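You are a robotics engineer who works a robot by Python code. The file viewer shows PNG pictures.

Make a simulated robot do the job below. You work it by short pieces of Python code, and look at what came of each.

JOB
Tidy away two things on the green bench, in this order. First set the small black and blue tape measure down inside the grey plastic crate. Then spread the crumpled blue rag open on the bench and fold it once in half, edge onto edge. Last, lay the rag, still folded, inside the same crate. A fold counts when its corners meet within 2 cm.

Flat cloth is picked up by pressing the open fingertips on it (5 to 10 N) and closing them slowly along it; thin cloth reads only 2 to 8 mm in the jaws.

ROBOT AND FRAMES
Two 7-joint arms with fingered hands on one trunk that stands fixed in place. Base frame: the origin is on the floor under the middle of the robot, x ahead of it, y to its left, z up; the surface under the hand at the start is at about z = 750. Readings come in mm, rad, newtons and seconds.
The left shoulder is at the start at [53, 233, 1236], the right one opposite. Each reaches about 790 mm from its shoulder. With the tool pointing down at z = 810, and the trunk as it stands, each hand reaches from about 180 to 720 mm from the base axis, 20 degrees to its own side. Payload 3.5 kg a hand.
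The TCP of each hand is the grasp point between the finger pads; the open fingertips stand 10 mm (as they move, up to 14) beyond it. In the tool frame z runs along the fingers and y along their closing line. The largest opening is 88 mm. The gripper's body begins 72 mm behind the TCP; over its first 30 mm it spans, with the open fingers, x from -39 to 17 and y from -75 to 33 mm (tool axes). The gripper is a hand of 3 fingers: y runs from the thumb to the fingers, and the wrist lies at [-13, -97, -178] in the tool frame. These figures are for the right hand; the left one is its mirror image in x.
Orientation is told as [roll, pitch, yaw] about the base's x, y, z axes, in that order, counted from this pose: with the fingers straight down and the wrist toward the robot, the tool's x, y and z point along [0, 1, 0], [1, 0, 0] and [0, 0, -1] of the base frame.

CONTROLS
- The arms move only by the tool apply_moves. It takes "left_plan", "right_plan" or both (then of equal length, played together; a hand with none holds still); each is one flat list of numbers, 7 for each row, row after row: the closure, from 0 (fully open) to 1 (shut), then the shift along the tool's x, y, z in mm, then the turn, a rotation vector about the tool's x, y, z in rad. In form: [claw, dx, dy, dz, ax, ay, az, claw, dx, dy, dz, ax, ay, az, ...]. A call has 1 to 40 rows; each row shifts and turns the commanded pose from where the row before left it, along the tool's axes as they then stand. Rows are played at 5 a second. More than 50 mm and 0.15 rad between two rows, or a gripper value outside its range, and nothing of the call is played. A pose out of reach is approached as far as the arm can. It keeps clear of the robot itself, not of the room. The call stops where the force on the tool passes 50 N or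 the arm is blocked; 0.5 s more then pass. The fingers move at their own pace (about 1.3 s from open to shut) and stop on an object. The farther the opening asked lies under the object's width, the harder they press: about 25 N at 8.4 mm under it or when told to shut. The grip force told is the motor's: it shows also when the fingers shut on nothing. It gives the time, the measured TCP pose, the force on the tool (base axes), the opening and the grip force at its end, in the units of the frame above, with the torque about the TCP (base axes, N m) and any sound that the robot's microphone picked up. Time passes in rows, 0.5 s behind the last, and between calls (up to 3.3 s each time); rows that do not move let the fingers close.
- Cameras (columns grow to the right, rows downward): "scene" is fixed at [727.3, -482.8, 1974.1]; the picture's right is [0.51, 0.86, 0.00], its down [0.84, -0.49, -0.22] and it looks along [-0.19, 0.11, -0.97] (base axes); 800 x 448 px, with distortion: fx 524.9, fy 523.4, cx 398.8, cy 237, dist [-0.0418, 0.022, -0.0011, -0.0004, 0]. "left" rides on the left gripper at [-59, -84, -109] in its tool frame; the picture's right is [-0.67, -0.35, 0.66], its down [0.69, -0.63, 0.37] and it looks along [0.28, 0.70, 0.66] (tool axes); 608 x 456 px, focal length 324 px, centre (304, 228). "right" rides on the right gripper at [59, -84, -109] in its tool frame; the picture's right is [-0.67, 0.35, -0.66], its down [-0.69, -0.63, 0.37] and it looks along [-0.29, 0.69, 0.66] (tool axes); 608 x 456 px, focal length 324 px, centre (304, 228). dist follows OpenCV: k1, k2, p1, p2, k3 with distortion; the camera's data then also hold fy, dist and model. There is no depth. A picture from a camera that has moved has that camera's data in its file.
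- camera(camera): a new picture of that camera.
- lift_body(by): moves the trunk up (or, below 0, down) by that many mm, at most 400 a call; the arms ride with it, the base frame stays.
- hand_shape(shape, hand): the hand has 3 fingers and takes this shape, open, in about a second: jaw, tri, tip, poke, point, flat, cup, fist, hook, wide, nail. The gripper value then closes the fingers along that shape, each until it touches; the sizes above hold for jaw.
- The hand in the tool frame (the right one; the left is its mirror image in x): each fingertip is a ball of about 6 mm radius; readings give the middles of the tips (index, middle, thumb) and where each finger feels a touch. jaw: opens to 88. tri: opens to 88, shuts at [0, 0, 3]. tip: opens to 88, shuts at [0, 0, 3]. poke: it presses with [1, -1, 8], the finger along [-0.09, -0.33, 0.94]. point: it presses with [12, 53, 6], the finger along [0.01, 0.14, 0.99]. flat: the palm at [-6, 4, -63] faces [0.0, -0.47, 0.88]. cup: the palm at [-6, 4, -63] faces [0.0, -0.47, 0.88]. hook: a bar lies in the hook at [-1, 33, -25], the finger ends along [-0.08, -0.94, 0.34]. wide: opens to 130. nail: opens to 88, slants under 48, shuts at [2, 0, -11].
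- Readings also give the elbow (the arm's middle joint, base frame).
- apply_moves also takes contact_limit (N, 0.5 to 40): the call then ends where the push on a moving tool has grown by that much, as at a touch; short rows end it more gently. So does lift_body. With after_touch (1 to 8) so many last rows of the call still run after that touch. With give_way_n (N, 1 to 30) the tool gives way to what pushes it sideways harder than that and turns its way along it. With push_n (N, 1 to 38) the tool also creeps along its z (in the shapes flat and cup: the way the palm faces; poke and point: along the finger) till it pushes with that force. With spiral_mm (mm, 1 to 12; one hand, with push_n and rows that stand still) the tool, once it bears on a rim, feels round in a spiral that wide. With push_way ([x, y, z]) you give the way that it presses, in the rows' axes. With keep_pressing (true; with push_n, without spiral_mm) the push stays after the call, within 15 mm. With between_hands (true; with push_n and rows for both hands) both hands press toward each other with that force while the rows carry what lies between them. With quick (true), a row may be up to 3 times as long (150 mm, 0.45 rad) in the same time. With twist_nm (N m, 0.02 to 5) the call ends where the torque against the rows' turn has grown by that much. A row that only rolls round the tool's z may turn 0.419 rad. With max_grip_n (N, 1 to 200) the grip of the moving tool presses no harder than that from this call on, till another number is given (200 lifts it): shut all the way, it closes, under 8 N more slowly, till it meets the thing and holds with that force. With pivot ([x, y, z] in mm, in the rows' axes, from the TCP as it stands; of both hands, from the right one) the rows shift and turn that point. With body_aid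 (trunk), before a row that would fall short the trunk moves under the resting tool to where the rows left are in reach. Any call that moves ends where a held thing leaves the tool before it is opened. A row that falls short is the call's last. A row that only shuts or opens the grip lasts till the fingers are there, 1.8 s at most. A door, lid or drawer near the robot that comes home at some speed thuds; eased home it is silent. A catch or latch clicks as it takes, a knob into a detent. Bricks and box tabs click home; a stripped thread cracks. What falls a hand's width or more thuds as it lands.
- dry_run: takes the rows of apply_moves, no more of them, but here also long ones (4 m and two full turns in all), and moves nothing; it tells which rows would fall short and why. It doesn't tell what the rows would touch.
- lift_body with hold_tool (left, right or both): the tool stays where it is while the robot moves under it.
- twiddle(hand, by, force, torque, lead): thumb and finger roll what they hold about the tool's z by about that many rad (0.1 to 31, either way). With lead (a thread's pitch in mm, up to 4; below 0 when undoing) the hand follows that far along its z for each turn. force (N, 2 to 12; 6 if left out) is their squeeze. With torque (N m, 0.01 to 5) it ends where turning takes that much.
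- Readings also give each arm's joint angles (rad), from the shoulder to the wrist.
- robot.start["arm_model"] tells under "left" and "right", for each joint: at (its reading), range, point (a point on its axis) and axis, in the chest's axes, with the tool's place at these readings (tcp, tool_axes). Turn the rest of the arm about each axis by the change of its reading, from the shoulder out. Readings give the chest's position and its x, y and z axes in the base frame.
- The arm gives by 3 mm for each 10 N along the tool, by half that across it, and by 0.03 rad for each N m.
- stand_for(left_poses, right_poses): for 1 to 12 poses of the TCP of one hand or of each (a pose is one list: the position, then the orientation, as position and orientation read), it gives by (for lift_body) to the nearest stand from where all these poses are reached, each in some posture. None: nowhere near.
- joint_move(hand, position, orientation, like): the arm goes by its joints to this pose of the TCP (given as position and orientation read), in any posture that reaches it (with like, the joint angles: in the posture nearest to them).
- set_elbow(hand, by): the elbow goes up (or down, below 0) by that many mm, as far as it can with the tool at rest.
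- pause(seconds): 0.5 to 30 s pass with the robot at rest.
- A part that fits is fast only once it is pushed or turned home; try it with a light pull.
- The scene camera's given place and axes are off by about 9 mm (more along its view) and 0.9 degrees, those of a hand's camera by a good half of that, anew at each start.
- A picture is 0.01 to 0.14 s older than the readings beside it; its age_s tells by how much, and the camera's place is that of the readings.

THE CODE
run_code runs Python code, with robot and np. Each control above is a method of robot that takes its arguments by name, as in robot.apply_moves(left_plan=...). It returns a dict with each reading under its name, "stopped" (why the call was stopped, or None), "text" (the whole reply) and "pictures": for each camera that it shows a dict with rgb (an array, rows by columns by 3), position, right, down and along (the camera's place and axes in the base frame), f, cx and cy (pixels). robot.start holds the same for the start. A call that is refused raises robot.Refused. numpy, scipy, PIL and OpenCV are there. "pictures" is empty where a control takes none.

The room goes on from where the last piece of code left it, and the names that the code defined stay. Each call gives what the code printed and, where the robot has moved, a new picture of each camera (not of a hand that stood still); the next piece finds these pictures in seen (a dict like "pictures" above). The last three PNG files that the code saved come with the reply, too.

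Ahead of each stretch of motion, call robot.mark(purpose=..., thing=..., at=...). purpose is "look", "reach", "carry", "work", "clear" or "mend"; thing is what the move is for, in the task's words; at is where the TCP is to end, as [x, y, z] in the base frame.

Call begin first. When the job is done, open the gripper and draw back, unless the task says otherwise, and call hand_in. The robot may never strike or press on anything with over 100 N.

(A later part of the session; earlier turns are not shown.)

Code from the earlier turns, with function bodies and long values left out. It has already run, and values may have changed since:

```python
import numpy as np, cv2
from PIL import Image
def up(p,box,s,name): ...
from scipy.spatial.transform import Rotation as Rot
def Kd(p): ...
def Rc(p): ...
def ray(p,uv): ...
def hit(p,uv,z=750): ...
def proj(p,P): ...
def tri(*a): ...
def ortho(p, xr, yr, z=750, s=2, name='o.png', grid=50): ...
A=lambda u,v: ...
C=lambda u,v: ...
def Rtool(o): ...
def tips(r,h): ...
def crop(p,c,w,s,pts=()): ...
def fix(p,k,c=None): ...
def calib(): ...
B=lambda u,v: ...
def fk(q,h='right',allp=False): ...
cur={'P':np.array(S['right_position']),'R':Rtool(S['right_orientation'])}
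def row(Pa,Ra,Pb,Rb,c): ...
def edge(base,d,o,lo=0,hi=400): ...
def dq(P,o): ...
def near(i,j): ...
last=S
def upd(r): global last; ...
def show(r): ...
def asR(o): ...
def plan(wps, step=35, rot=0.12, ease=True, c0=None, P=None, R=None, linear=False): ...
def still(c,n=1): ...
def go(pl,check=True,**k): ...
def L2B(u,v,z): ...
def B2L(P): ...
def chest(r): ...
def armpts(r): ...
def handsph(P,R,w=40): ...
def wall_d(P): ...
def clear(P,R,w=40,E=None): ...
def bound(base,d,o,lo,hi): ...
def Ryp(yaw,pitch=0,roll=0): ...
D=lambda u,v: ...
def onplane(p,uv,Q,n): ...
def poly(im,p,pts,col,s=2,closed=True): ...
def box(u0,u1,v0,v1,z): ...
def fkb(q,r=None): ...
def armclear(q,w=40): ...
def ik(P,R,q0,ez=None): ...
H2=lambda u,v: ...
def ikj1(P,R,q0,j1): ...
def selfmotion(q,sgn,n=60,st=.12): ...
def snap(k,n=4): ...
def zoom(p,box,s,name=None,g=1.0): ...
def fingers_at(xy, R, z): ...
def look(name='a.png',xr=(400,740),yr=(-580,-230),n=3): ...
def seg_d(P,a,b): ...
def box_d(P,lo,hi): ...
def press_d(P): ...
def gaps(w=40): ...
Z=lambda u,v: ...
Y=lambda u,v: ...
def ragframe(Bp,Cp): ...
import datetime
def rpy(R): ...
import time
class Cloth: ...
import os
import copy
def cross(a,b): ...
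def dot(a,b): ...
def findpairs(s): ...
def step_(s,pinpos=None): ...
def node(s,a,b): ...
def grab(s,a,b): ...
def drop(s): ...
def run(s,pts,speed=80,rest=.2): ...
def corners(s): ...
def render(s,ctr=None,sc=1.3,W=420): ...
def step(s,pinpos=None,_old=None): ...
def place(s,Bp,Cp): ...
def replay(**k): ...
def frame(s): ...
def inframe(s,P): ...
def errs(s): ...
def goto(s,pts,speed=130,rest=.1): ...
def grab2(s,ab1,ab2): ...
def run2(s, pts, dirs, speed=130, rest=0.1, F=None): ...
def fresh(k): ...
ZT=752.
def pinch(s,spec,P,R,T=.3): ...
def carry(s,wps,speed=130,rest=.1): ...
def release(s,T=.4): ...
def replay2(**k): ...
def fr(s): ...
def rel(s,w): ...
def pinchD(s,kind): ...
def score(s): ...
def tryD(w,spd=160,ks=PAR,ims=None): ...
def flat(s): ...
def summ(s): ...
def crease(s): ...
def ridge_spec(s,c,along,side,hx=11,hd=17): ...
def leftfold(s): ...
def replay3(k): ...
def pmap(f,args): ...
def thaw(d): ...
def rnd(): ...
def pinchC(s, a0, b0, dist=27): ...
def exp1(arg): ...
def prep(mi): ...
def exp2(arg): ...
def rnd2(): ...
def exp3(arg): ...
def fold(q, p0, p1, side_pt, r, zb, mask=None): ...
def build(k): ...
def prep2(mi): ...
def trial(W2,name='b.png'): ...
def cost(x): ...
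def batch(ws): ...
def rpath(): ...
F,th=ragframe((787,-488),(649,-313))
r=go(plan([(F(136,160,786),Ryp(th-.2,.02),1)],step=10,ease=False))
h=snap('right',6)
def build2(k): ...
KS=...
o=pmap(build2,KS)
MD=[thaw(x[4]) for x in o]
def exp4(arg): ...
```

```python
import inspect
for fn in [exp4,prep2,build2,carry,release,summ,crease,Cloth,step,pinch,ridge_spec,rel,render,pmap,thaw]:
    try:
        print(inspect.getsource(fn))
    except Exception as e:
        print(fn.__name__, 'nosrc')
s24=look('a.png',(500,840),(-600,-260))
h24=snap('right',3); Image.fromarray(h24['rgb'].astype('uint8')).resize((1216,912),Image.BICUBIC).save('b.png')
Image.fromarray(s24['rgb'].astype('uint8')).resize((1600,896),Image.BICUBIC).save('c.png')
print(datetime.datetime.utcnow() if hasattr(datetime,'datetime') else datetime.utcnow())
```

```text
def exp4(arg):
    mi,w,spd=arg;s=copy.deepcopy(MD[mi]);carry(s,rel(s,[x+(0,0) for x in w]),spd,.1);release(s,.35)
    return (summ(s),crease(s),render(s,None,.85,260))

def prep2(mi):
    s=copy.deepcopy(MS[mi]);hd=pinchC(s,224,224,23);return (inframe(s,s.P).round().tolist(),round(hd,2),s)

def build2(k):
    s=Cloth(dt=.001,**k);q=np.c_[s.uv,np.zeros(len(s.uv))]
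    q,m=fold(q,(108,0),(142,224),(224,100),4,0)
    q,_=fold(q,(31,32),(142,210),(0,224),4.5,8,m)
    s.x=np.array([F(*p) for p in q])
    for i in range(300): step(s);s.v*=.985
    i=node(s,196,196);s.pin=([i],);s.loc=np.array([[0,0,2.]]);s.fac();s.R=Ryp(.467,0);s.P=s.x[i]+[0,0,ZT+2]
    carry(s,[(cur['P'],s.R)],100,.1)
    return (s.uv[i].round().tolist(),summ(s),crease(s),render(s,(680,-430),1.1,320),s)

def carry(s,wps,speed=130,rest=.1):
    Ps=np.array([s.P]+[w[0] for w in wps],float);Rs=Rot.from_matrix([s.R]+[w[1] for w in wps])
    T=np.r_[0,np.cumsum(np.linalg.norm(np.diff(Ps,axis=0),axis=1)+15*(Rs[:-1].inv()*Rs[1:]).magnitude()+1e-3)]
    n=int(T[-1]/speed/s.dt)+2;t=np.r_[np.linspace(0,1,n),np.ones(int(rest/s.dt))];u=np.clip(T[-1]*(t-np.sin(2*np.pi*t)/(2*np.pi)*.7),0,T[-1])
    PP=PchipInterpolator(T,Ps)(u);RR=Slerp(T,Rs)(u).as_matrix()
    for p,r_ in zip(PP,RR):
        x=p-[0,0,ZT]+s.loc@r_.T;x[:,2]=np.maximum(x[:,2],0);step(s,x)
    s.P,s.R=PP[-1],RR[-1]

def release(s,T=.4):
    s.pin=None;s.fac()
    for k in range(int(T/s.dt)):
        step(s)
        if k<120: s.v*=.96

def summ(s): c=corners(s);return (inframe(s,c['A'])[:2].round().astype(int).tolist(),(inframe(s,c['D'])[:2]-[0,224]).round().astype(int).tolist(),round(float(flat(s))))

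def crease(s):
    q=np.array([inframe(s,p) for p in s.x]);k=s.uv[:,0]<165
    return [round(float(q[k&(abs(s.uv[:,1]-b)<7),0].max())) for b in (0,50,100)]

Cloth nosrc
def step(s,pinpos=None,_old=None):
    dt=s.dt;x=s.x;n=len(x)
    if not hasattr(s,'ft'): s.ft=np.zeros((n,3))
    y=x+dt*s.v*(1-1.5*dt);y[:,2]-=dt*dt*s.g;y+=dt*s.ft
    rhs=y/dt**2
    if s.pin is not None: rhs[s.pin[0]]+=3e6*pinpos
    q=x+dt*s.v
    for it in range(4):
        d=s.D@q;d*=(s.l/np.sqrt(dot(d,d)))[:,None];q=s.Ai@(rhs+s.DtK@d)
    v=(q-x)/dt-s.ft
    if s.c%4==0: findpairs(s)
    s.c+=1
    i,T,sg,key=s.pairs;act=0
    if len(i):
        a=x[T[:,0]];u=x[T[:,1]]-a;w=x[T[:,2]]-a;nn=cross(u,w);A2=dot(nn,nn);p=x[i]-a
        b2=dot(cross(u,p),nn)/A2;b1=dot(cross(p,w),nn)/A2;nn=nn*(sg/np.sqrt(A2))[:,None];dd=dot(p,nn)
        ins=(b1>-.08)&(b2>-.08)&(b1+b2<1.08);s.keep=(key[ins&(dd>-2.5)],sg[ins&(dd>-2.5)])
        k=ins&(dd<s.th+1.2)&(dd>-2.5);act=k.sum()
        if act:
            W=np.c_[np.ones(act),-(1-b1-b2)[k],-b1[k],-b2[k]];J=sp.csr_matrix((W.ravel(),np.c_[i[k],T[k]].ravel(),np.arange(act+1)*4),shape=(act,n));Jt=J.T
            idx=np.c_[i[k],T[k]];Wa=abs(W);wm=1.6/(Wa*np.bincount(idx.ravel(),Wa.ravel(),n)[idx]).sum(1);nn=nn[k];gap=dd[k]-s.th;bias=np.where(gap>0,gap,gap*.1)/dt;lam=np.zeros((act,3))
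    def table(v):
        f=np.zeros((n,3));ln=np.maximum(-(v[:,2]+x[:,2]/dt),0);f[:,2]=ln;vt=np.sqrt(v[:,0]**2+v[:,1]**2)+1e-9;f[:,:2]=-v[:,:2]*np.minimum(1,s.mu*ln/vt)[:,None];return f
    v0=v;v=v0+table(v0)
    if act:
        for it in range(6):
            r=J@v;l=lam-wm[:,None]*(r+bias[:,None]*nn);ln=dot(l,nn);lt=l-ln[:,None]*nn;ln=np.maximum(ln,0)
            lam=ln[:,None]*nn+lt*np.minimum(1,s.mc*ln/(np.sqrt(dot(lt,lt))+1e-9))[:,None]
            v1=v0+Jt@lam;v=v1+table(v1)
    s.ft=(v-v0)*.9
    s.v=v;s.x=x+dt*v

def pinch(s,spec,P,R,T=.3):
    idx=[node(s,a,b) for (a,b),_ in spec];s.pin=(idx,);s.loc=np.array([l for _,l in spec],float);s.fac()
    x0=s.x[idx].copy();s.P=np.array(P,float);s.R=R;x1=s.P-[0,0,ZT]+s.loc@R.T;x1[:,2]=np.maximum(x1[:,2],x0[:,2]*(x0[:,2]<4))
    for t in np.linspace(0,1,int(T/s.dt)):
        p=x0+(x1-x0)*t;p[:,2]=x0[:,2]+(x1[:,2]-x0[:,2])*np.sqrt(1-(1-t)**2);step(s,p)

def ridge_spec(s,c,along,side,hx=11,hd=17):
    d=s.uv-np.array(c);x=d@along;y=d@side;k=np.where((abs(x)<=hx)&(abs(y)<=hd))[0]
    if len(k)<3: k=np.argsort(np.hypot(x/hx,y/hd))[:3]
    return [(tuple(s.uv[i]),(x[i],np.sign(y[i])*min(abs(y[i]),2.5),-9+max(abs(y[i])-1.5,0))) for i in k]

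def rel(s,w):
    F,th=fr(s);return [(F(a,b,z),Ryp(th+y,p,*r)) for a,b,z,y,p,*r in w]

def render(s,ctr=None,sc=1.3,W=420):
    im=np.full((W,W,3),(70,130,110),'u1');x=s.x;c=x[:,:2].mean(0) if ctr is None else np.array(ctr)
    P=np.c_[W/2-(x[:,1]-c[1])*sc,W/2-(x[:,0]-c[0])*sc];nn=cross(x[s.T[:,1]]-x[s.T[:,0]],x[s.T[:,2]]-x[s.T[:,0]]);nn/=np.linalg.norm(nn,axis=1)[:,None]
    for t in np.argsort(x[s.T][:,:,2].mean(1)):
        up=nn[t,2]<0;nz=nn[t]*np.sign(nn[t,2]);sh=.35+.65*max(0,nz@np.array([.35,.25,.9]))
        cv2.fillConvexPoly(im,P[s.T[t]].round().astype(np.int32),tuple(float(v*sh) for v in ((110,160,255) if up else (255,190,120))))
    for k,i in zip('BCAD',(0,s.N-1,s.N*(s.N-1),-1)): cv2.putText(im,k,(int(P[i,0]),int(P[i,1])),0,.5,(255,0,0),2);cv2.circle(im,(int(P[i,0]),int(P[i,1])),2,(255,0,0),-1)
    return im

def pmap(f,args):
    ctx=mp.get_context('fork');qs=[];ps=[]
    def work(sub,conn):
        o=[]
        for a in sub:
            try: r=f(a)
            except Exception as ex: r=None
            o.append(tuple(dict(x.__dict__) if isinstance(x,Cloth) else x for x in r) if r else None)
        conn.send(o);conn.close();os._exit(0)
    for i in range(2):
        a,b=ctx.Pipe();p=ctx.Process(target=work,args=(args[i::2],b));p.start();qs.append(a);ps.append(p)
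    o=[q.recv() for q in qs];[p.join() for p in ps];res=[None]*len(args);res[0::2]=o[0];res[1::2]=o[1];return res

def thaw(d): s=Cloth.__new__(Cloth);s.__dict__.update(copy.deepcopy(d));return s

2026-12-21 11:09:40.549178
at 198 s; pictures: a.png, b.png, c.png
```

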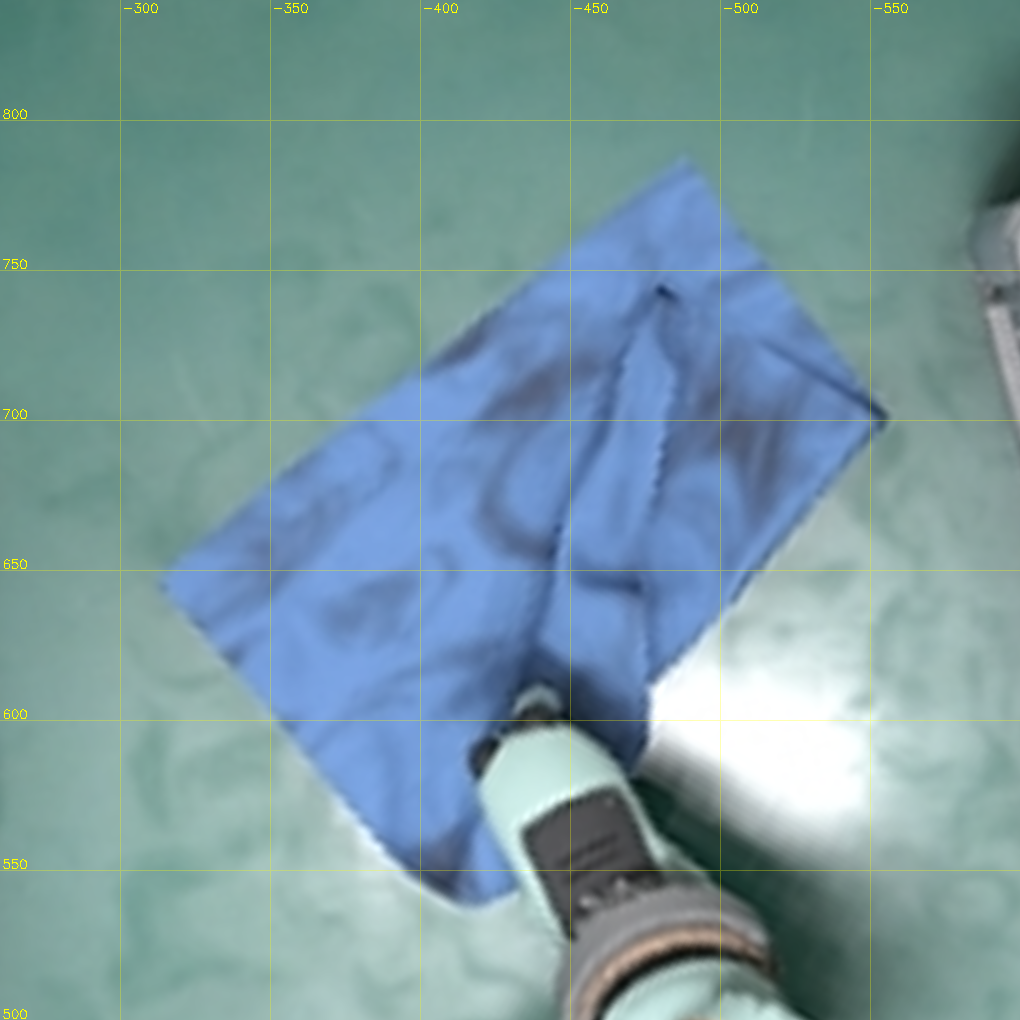

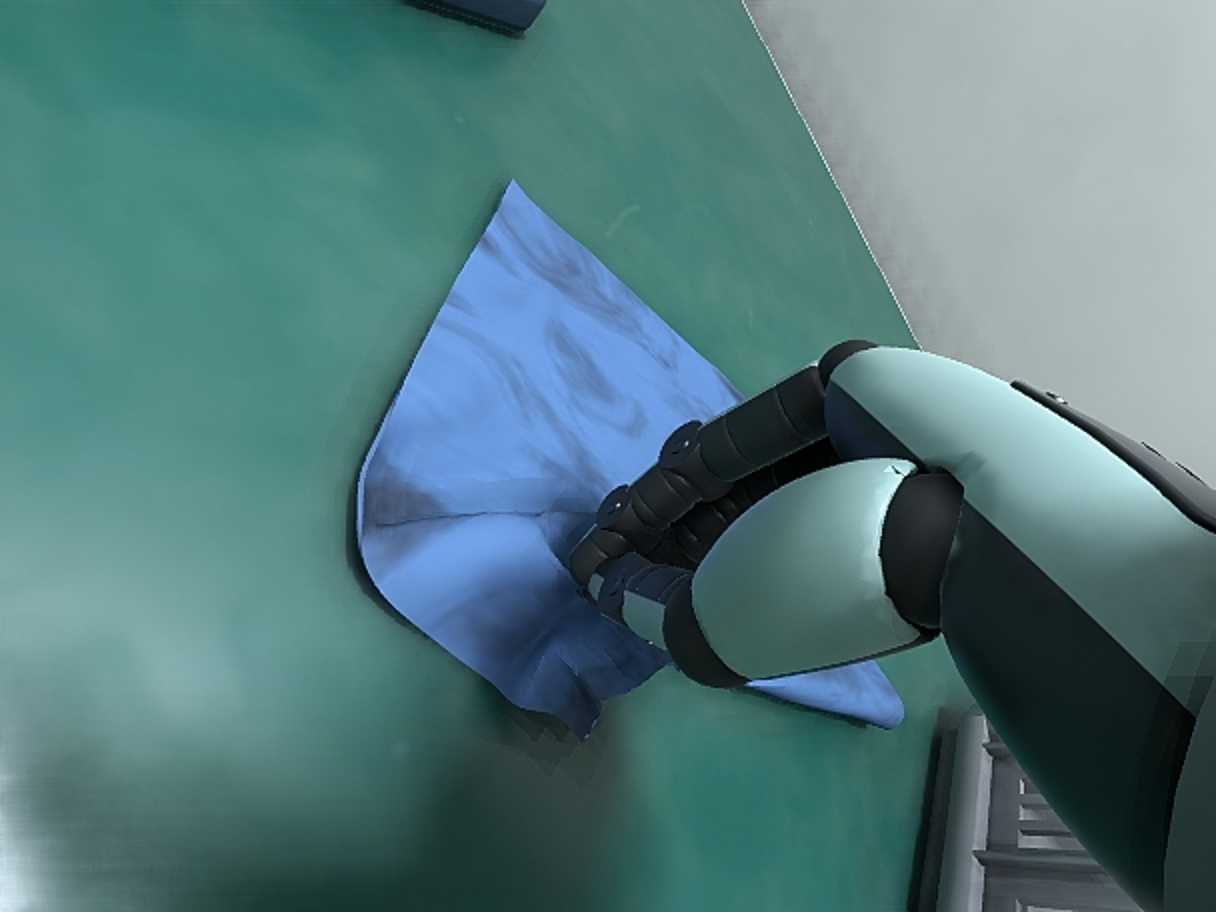

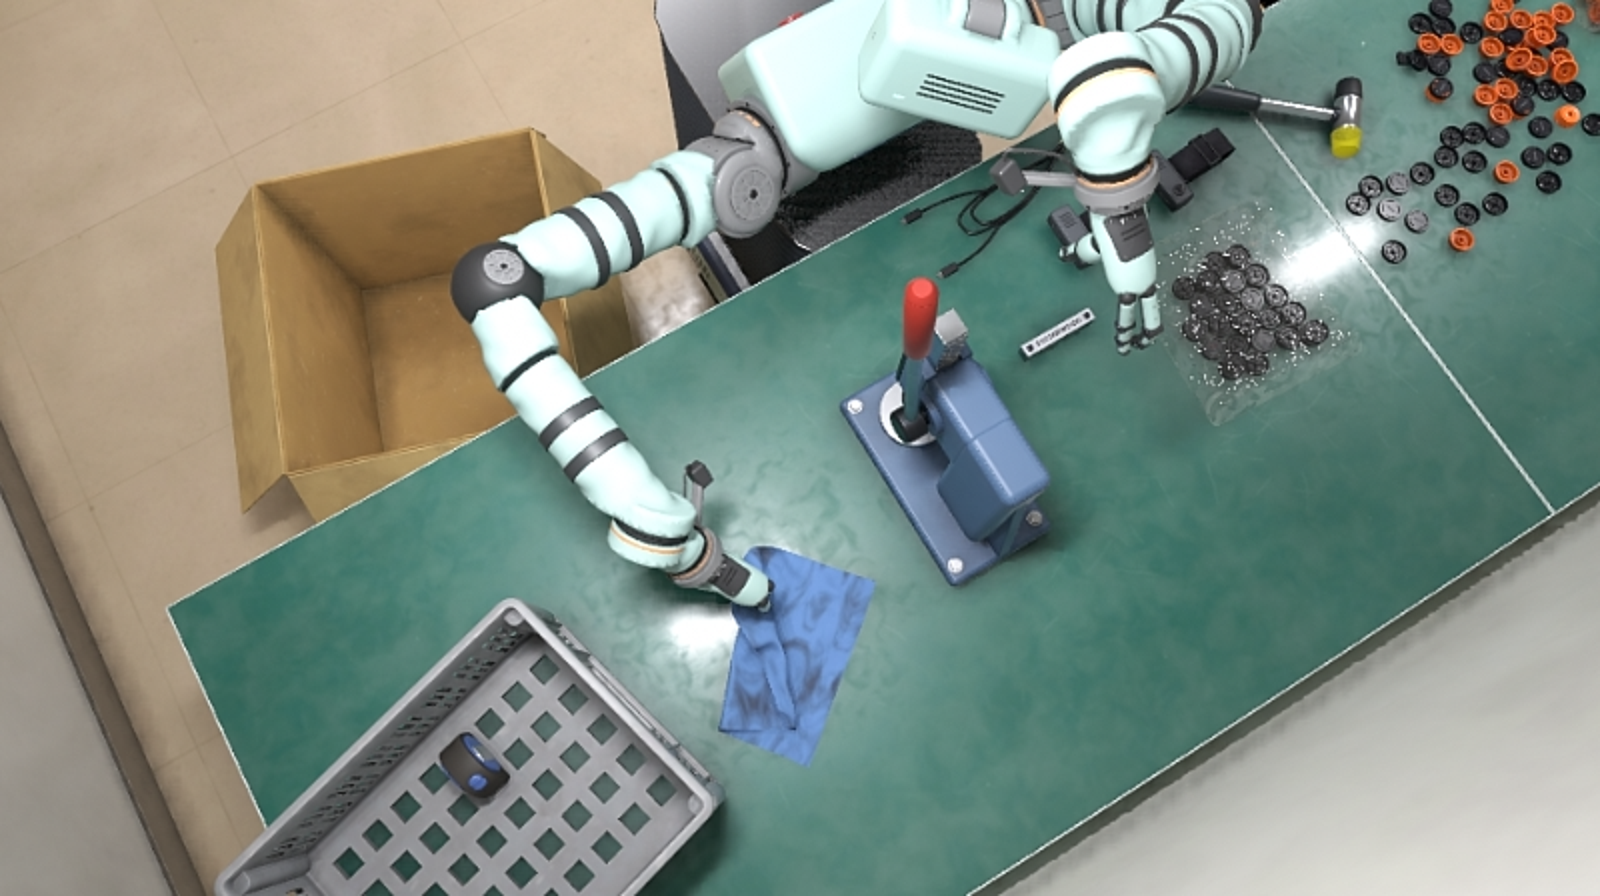

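```python
F,th=ragframe((787,-488),(649,-313))
W=[([(112,150,808),(85,150,828),(35,170,812),(24,198,776)],380),
   ([(112,150,808),(85,150,828),(35,170,812),(24,198,776)],300),
   ([(108,155,815),(75,160,830),(30,178,805),(20,196,776)],380),
   ([(112,150,808),(85,150,828),(35,170,812),(24,198,776)],480),
   ([(112,165,812),(80,170,830),(35,182,808),(22,196,776)],380),
   ([(100,150,800),(60,160,815),(25,180,800),(18,196,776)],380)]
trial(W)
```

```text
89.12649917602539
0 [([2, 2], [0, 1], 2), ([2, 20], [22, 0], 9), ([4, 7], [3, 6], 6), ([18, 18], [7, -17], 10)]
1 [([26, 17], [0, -1], 8), ([2, 22], [3, -2], 10), ([12, 6], [2, 4], 8), ([46, 12], [12, -24], 13)]
2 [([1, 22], [-1, -3], 8), ([2, 23], [18, -8], 11), ([12, 3], [-1, 1], 7), ([69, 11], [-10, -21], 18)]
3 [([0, 4], [4, -15], 2), ([2, 20], [26, 9], 13), ([1, 4], [2, -10], 2), ([20, 16], [9, -3], 9)]
4 [([56, 11], [0, -3], 11), ([58, 13], [1, -8], 15), ([9, 5], [0, 3], 7), ([37, 11], [2, -20], 13)]
5 [([19, 4], [-3, 0], 4), ([0, 15], [11, 1], 7), ([1, 2], [-9, 1], 4), ([49, 7], [-8, -10], 11)]
at 198 s; pictures: b.png
```

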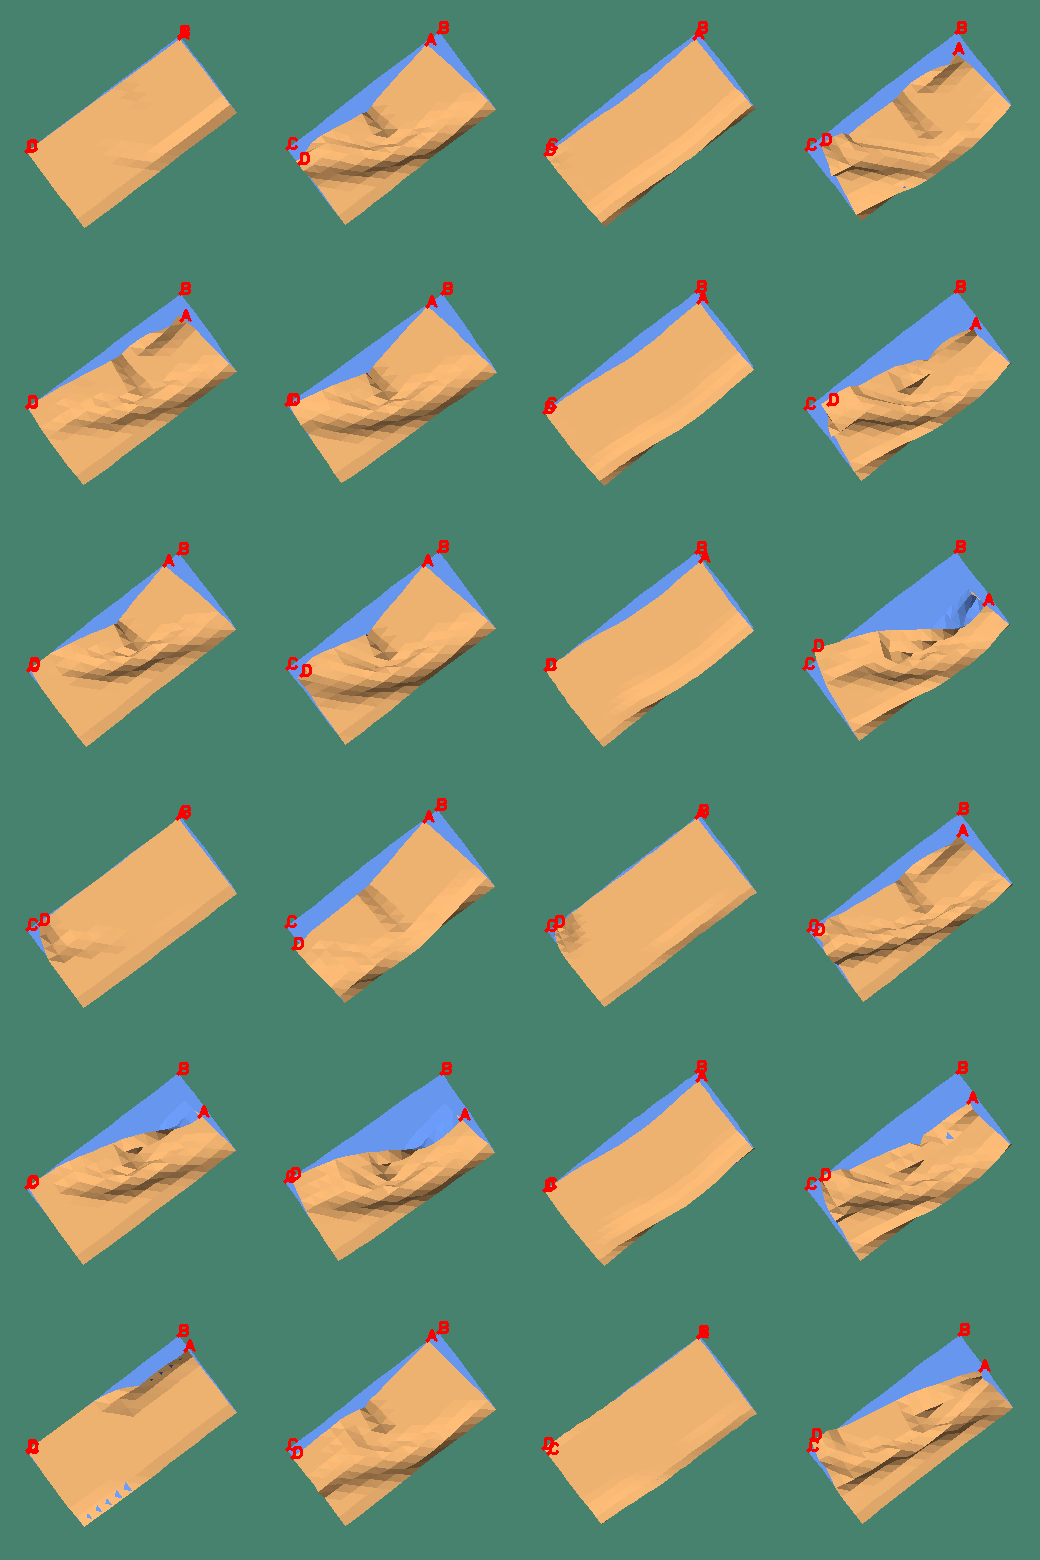

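```python
h24=snap('right',8)
im=h24['rgb'].astype(float)[220:400,160:380]
im=np.clip((im/255)**.6*255*1.1,0,255).astype('uint8')
Image.fromarray(im).resize((1320,1080),Image.BICUBIC).save('a.png')
print(tips(last,'right'))
print(KS)
Image.fromarray(np.hstack([render(s,(650,-430),1.3,420) for s in MD])).save('b.png')
```

```text
[[ 578.6 -440.1  779.6]
 [ 587.1 -452.4  779.4]
 [ 580.8 -445.2  782. ]]
[{'N': 17, 'Lg': 12, 'mu': 0.3, 'mc': 0.7, 'shear': 0.03}, {'N': 17, 'Lg': 14, 'mu': 0.3, 'mc': 0.9, 'shear': 0.06}, {'N': 25, 'Lg': 14, 'mu': 0.27, 'mc': 0.6, 'shear': 0.02}, {'N': 18, 'Lg': 11, 'mu': 0.33, 'mc': 0.9, 'shear': 0.05}]
at 198 s; pictures: a.png, b.png
```

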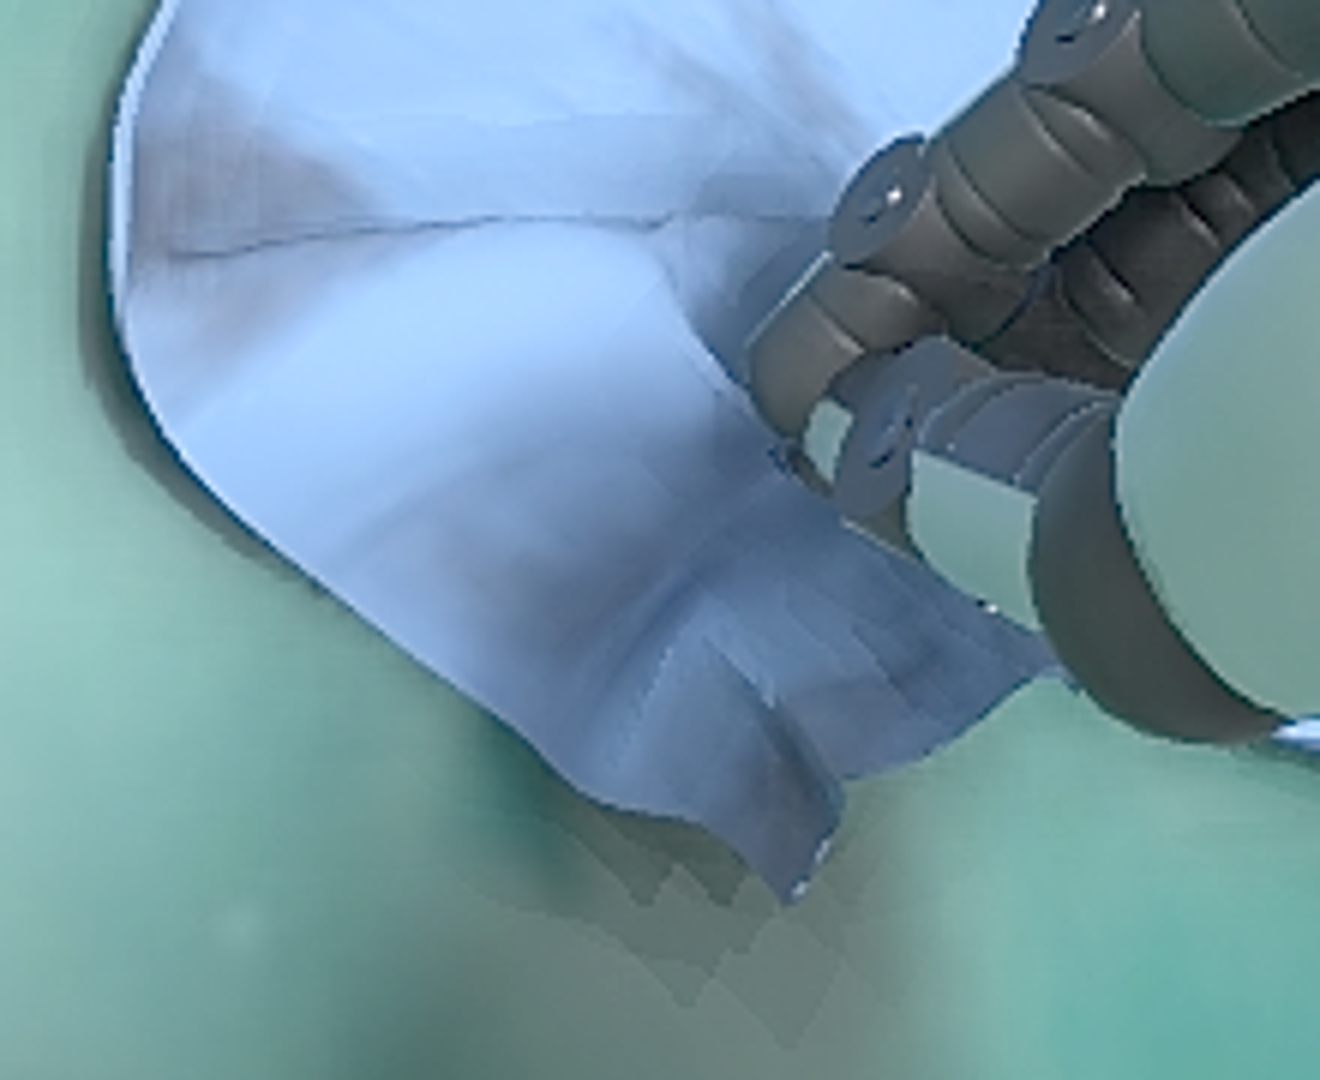

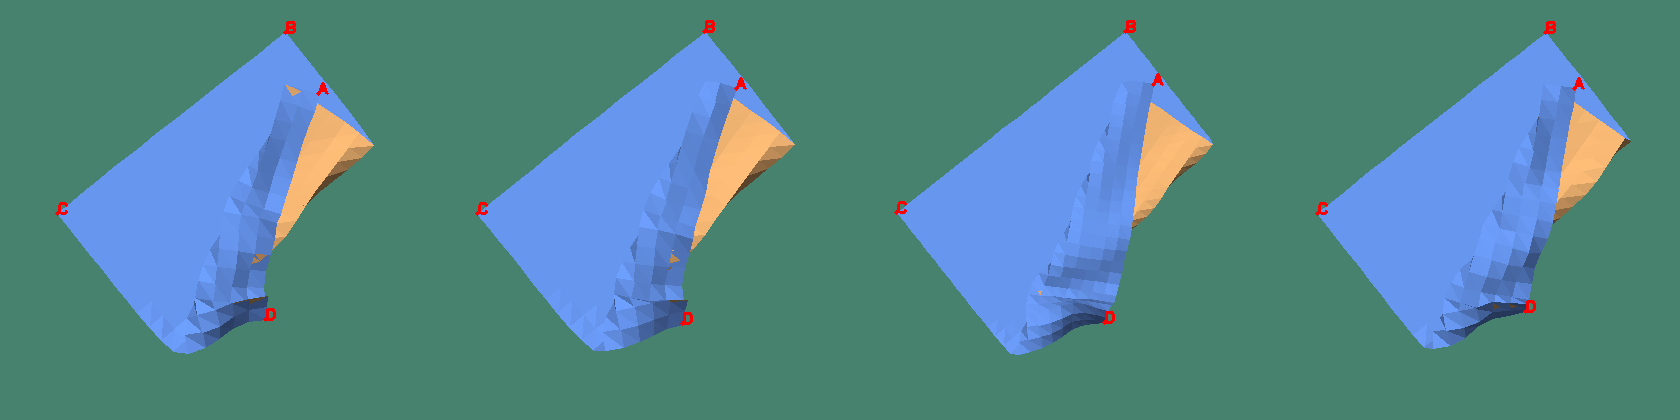

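```python
def fcol(s,P,R,op=0.):
    # three finger capsules, one-way contact
    for tip,base in (((5,5+op,3),(8,24+op*.6,-32)),((-9,5+op,3),(-11,24+op*.6,-32)),((0,-5-op,2),(0,-22-op*.6,-30))):
        a=P-[0,0,751.5]+R@np.array(tip,float);b=P-[0,0,751.5]+R@np.array(base,float);u=b-a
        t=np.clip((s.x-a)@u/(u@u),0,1);d=s.x-(a+t[:,None]*u);n=np.linalg.norm(d,axis=1);k=n<7.5
        if s.pin is not None: k[s.pin[0]]=False
        if k.any():
            nn=d[k]/n[k,None];s.x[k]+=nn*np.minimum(7.5-n[k],.6)[:,None];vn=(s.v[k]*nn).sum(1);s.v[k]-=nn*np.minimum(vn,0)[:,None]
            s.x[:,2]=np.maximum(s.x[:,2],0)
def filt(P0,R0,poses,tau=.06,dt=.001,tail=.45):
    Ps=np.array([P0]+[p for p,_ in poses]);rv=np.array([Rot.from_matrix(R0.T@r).as_rotvec() for r in [R0]+[r for _,r in poses]])
    t=np.arange(0,.2*len(poses)+tail,dt);X=np.c_[Ps,rv];Y=np.stack([np.interp(t,np.arange(len(Ps))*.2,X[:,k]) for k in range(6)],1)
    from scipy.signal import lfilter
    al=dt/tau
    for k in range(2): Y=lfilter([al],[1,al-1],Y-X[0],axis=0)+X[0]
    return Y[:,:3],R0@Rot.from_rotvec(Y[:,3:]).as_matrix()
def exp5(arg):
    mi,w,tau=arg;s=copy.deepcopy(MD[mi]);poses=[(F(a,b,z),Ryp(th+y,p)) for a,b,z,y,p in w];PP,RR=filt(s.P,s.R,poses,tau,s.dt)
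    for p,r_ in zip(PP,RR):
        x=p-[0,0,ZT]+s.loc@r_.T;x[:,2]=np.maximum(x[:,2],0);step(s,x);fcol(s,p,r_)
    im1=render(s,(690,-430),.85,260);s.pin=None;s.fac()
    for k in range(600):
        op=min(14,k*.07);step(s);fcol(s,p+np.array([0,0,max(0,k-250)*.15]),r_,op)
        if k<120: s.v*=.96
    return (summ(s),np.vstack([im1,render(s,(690,-430),.85,260)]))
def trial5(W,mis=(0,1,3),taus=(.06,),name='b.png'):
    t=time.time();args=[(mi,w,tau) for w in W for tau in taus for mi in mis];o=pmap(exp5,args);print(time.time()-t);n=len(mis)*len(taus)
    for i in range(len(W)): print(i,[x[0] for x in o[n*i:n*i+n]])
    rows_=[np.hstack([x[1] for x in o[n*i:n*i+n]]) for i in range(len(W))]
    if len(rows_)%2: rows_.append(rows_[0]*0)
    Image.fromarray(np.vstack([np.hstack(rows_[i:i+2]) for i in range(0,len(rows_),2)])).save(name);return o
print(ZT,MD[0].loc)
W=[[(90,146,830,0,.15),(22,178,812,.3,.35),(24,198,776,.5,.45)],
   [(90,146,830,-.2,0),(22,178,812,-.2,0),(24,198,776,-.2,0)],
   [(80,142,840,.1,.25),(22,198,778,.45,.45)],
   [(105,148,815,0,.1),(55,155,830,.2,.3),(22,198,778,.5,.45)],
   [(90,146,830,-.2,.25),(22,178,812,-.2,.55),(24,198,776,-.2,.7)],
   [(90,146,830,.15,.15),(22,178,812,.55,.35),(24,198,776,.9,.45)]]
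o=trial5(W)
```

```text
752.0 [[0. 0. 2.]]
70.1762957572937
0 [([57, 12], [54, -21], 21), ([57, 11], [67, -10], 24), ([46, 8], [63, -14], 17)]
1 [([57, 13], [39, -24], 22), ([57, 12], [59, -12], 24), ([77, 9], [-12, -15], 16)]
2 [([57, 12], [56, -4], 17), ([57, 11], [0, -7], 13), ([78, 9], [45, -4], 18)]
3 [([57, 12], [55, -4], 17), ([0, 11], [0, -2], 5), ([79, 10], [39, -65], 20)]
4 [([57, 13], [34, -20], 20), ([57, 12], [83, -4], 28), ([68, 12], [50, -21], 20)]
5 [([57, 13], [32, -22], 21), ([57, 11], [84, -4], 28), ([55, 10], [74, -8], 18)]
at 198 s; pictures: b.png
```

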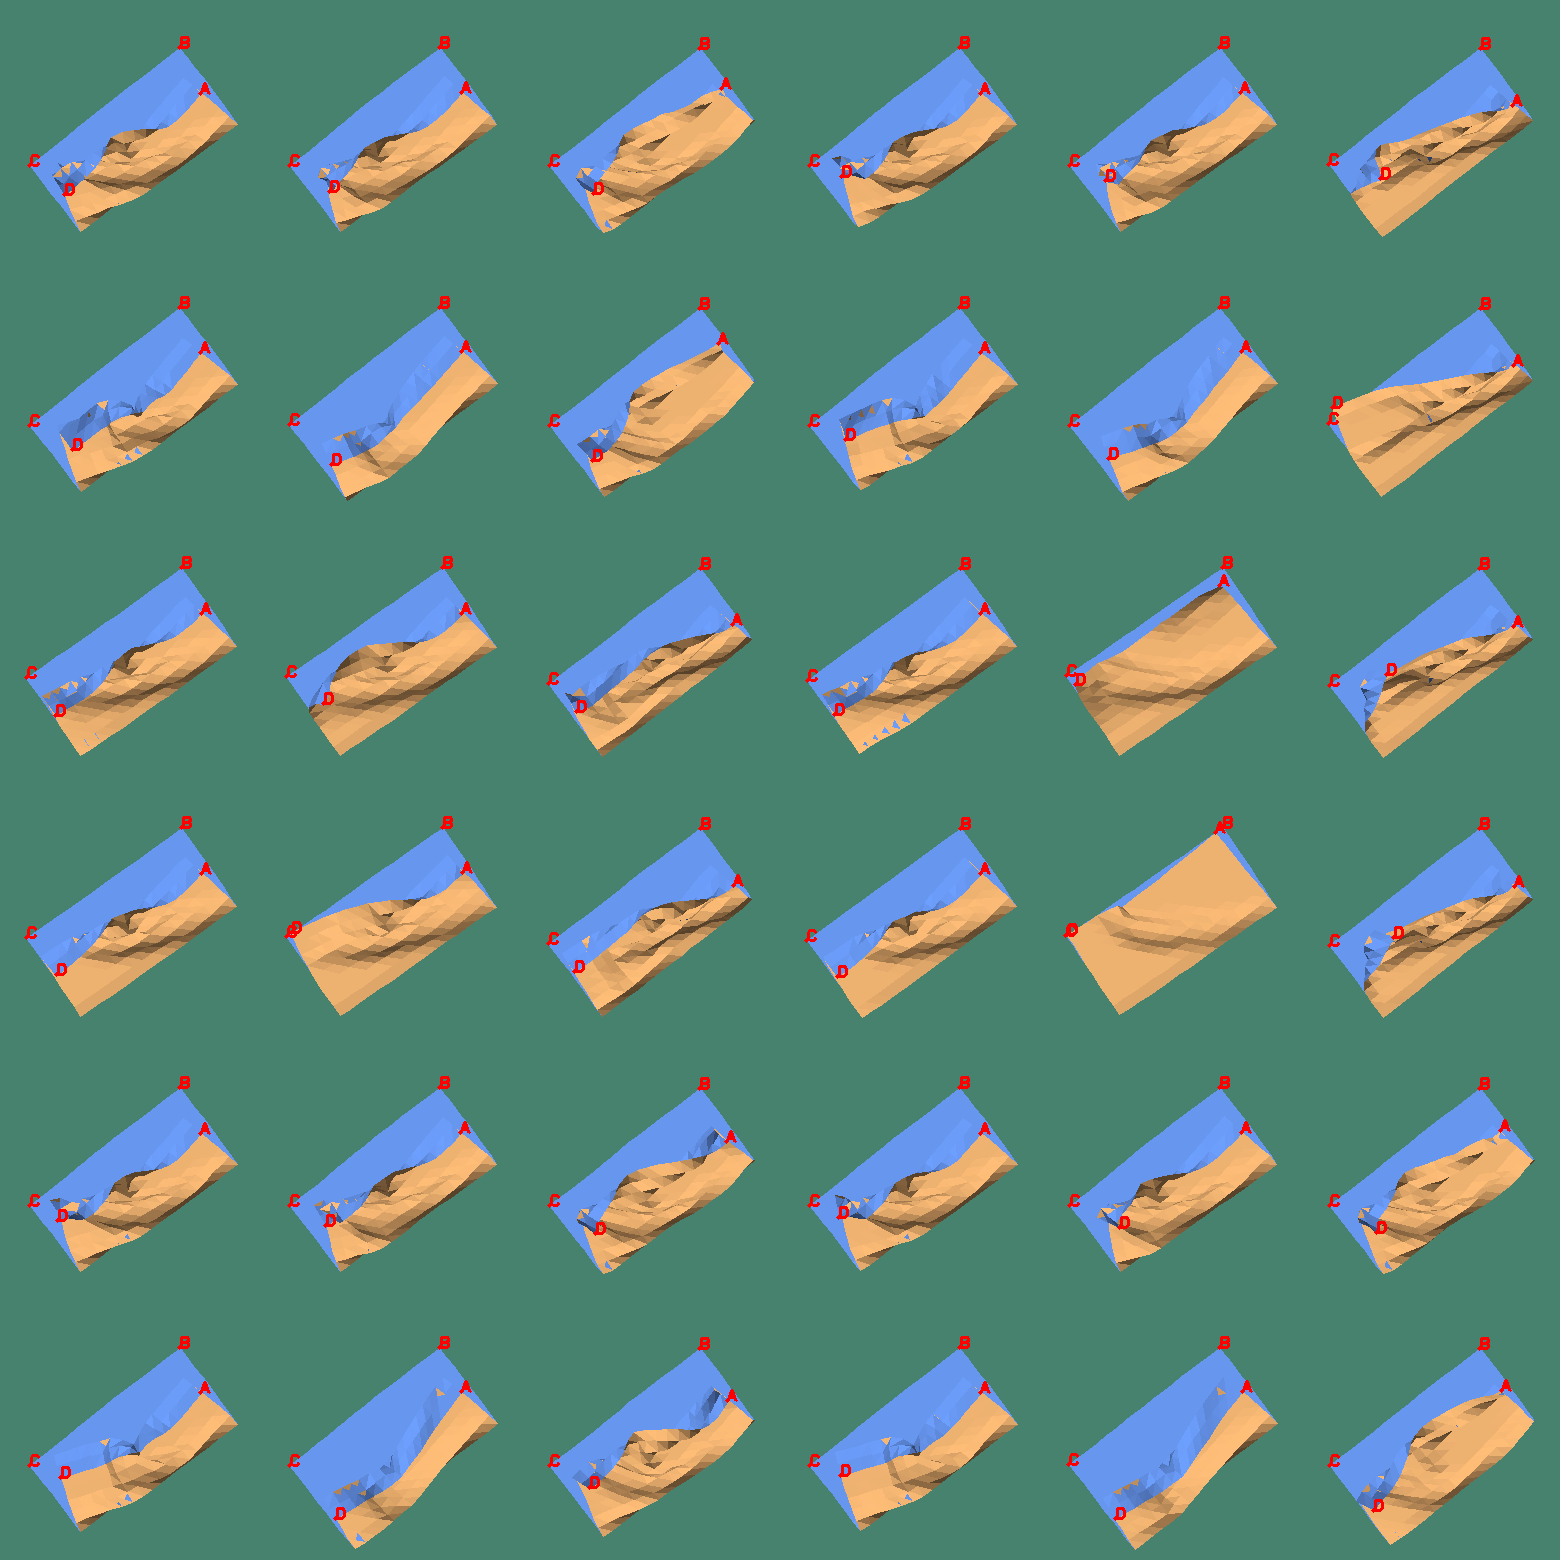

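```python
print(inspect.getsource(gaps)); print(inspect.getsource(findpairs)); print(os.cpu_count())
for y in (-.2,.2,.6,1.0,1.3):
    o=[]
    for p in (0,.3,.6,.9):
        pl=plan([(F(85,150,828),Ryp(th-.2+(y+.2)*.5,p*.5),1),(F(24,198,778),Ryp(th+y,p),1)])
        t=robot.dry_run(right_plan=pl)['text']; hs=handsph(*plan.poses[-1])
        o.append((p,'every row is in reach' in t))
    print(y,o)
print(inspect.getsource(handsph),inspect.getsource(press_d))
```

```text
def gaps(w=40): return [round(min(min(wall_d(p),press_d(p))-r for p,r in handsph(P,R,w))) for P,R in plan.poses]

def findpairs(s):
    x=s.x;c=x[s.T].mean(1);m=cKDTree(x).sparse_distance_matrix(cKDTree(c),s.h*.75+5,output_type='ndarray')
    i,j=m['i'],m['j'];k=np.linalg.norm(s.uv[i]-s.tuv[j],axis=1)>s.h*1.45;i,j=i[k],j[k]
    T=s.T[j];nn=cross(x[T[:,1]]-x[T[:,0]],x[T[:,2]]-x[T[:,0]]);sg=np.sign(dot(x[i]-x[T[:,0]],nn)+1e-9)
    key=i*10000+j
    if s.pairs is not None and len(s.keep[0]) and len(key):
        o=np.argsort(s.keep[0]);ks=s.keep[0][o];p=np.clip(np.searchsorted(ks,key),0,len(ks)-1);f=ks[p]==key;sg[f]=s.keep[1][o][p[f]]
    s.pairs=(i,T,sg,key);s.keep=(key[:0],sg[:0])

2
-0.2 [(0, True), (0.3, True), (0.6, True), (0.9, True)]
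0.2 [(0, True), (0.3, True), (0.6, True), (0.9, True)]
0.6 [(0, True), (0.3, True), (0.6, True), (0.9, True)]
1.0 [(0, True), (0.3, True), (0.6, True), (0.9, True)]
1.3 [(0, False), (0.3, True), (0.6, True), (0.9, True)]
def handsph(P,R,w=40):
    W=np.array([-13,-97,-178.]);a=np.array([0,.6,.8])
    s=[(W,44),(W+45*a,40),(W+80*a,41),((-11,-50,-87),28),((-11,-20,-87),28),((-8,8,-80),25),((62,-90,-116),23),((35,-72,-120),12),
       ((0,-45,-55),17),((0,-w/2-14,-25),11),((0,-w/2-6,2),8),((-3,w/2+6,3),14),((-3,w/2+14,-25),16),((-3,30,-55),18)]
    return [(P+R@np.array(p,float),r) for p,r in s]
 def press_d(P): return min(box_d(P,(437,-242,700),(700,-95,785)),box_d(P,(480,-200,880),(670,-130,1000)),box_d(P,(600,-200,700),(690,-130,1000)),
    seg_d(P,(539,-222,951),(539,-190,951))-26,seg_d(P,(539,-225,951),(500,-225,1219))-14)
at 198 s; pictures: scene
```

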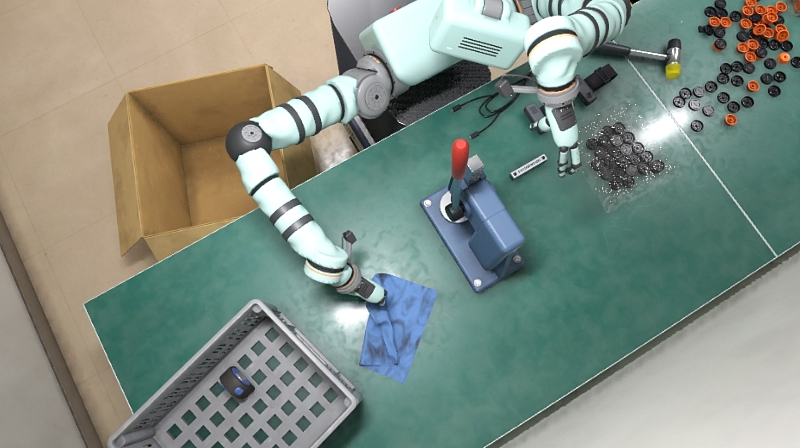

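```python
def build3(arg):
    k,hd=arg;s=Cloth(dt=.001,**k);q=np.c_[s.uv,np.zeros(len(s.uv))]
    q,m=fold(q,(108,0),(142,224),(224,100),4,0)
    q,_=fold(q,(31,32),(142,210),(0,224),4.5,8,m)
    s.x=np.array([F(*p) for p in q])
    for i in range(300): step(s);s.v*=.985
    i=node(s,196,196);c=s.uv[i];R=Ryp(.467,0)
    from scipy.interpolate import griddata
    X=griddata(s.uv,s.x,[c,c+[8,0],c+[0,8]]);J=np.array([X[1]-X[0],X[2]-X[0]])[:,:2]/8
    al=J@R[:2,0];sd=J@R[:2,1];al/=np.linalg.norm(al);sd/=np.linalg.norm(sd)
    if hd:
        d=s.uv-c;x=d@al;y=d@sd;kk=np.where((abs(x)<=7)&(abs(y)<=16))[0]
        spec=[(tuple(s.uv[j]),(x[j],np.sign(y[j])*min(abs(y[j]),hd),-1+np.sqrt(max(y[j]**2-hd**2,0)))) for j in kk]
    else: spec=[(tuple(c),(0,0,2.))]
    pinch(s,spec,[X[0][0],X[0][1],764],R,.25)
    carry(s,[(cur['P'],s.R)],100,.2)
    return (len(spec),np.round(sd,2).tolist(),summ(s),render(s,(650,-430),1.1,320),s)
K3=[({'N':17,'Lg':12,'mu':.3,'mc':.7,'shear':.03},6),({'N':17,'Lg':14,'mu':.3,'mc':.9,'shear':.06},6),({'N':17,'Lg':10.5,'mu':.28,'mc':.5,'shear':.03},6),({'N':17,'Lg':13,'mu':.27,'mc':.5,'shear':.04},0)]
o=pmap(build3,K3);print([x[:3] for x in o]);M3=[thaw(x[4]) for x in o]
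def persp(s,cam,sc=2):
    im=np.array(Image.fromarray(cam['rgb'].astype('uint8')).resize((608*sc,456*sc)))
    uv=np.array([proj(cam,p+[0,0,752]) for p in s.x])*sc
    for a,b in s.E[:2*s.N*(s.N-1)]: cv2.line(im,tuple(uv[a].round().astype(int).tolist()),tuple(uv[b].round().astype(int).tolist()),(255,255,0),1)
    return im[140:820,300:960]
Image.fromarray(np.vstack([np.hstack([persp(s,h24) for s in M3[:2]]),np.hstack([persp(s,h24) for s in M3[2:]])])).save('a.png')
Image.fromarray(np.hstack([x[3] for x in o])).save('b.png')
```

```text
[(1, [-0.57, -0.82], ([49, 10], [160, -75], 49)), (1, [-0.57, -0.82], ([49, 9], [162, -72], 49)), (1, [-0.57, -0.82], ([54, 7], [160, -74], 49)), (1, [-0.57, -0.82], ([49, 8], [165, -71], 49))]
Traceback (most recent call last):
  File "code90", line 25, in <module>
    Image.fromarray(np.vstack([np.hstack([persp(s,h24) for s in M3[:2]]),np.hstack([persp(s,h24) for s in M3[2:]])])).save('a.png')
                                          ~~~~~^^^^^^^
  File "code90", line 23, in persp
    for a,b in s.E[:2*s.N*(s.N-1)]: cv2.line(im,tuple(uv[a].round().astype(int).tolist()),tuple(uv[b].round().astype(int).tolist()),(255,255,0),1)
                                    ~~~~~~~~^^^^^^^^^^^^^^^^^^^^^^^^^^^^^^^^^^^^^^^^^^^^^^^^^^^^^^^^^^^^^^^^^^^^^^^^^^^^^^^^^^^^^^^^^^^^^^^^^^^^^^
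cv2.error: OpenCV(4.12.0) :-1: error: (-5:Bad argument) in function 'line'
> Overload resolution failed:
>  - Can't parse 'pt1'. Expected sequence length 2, got 1
>  - Can't parse 'pt1'. Expected sequence length 2, got 1
at 198 s; pictures: none, as the robot has not moved
```

```python
def build3(arg):
    k,hd=arg;s=Cloth(dt=.001,**k);q=np.c_[s.uv,np.zeros(len(s.uv))]
    q,m=fold(q,(108,0),(142,224),(224,100),4,0)
    q,_=fold(q,(31,32),(142,210),(0,224),4.5,8,m)
    s.x=np.array([F(*p) for p in q])
    for i in range(300): step(s);s.v*=.985
    i=node(s,196,196);c=s.uv[i];R=Ryp(.467,0)
    from scipy.interpolate import griddata
    X=griddata(s.uv,s.x,[c,c+[8,0],c+[0,8]]);J=np.array([X[1]-X[0],X[2]-X[0]])[:,:2]/8
    al=J@R[:2,0];sd=J@R[:2,1];al/=np.linalg.norm(al);sd/=np.linalg.norm(sd)
    if hd:
        d=s.uv-c;x=d@al;y=d@sd;kk=np.where(np.hypot(x,y)<15)[0]
        spec=[(tuple(s.uv[j]),(x[j]*.85,y[j]*hd,-1+np.sqrt(x[j]**2*(1-.85**2)+y[j]**2*(1-hd**2)))) for j in kk]
    else: spec=[(tuple(c),(0,0,2.))]
    pinch(s,spec,[X[0][0],X[0][1],766],R,.25)
    carry(s,[(cur['P'],s.R)],100,.2)
    return (len(spec),np.round(sd,2).tolist(),summ(s),render(s,(650,-430),1.1,320),s)
K3=[({'N':17,'Lg':12,'mu':.3,'mc':.7,'shear':.03},.5),({'N':17,'Lg':14,'mu':.3,'mc':.9,'shear':.06},.6),({'N':17,'Lg':10.5,'mu':.28,'mc':.5,'shear':.03},0),({'N':17,'Lg':13,'mu':.27,'mc':.5,'shear':.04},0)]
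o=pmap(build3,K3);print([x[:3] for x in o]);M3=[thaw(x[4]) for x in o]
def persp(s,cam,sc=2):
    im=np.array(Image.fromarray(cam['rgb'].astype('uint8')).resize((608*sc,456*sc)))
    uv=np.array(proj(cam,s.x+[0,0,752])).reshape(-1,2)*sc
    for a,b in s.E[:2*s.N*(s.N-1)]: cv2.line(im,tuple(uv[a].round().astype(int).tolist()),tuple(uv[b].round().astype(int).tolist()),(255,255,0),1)
    return im[140:820,300:960]
Image.fromarray(np.vstack([np.hstack([persp(s,h24) for s in M3[:2]]),np.hstack([persp(s,h24) for s in M3[2:]])])).save('a.png')
Image.fromarray(np.hstack([x[3] for x in o])).save('b.png')
```

```text
[(5, [-0.57, -0.82], ([49, 5], [163, -64], 47)), (5, [-0.57, -0.82], ([42, 4], [166, -68], 46)), (1, [-0.57, -0.82], ([53, 8], [156, -78], 50)), (1, [-0.57, -0.82], ([51, 8], [165, -71], 49))]
at 198 s; pictures: a.png, b.png
```

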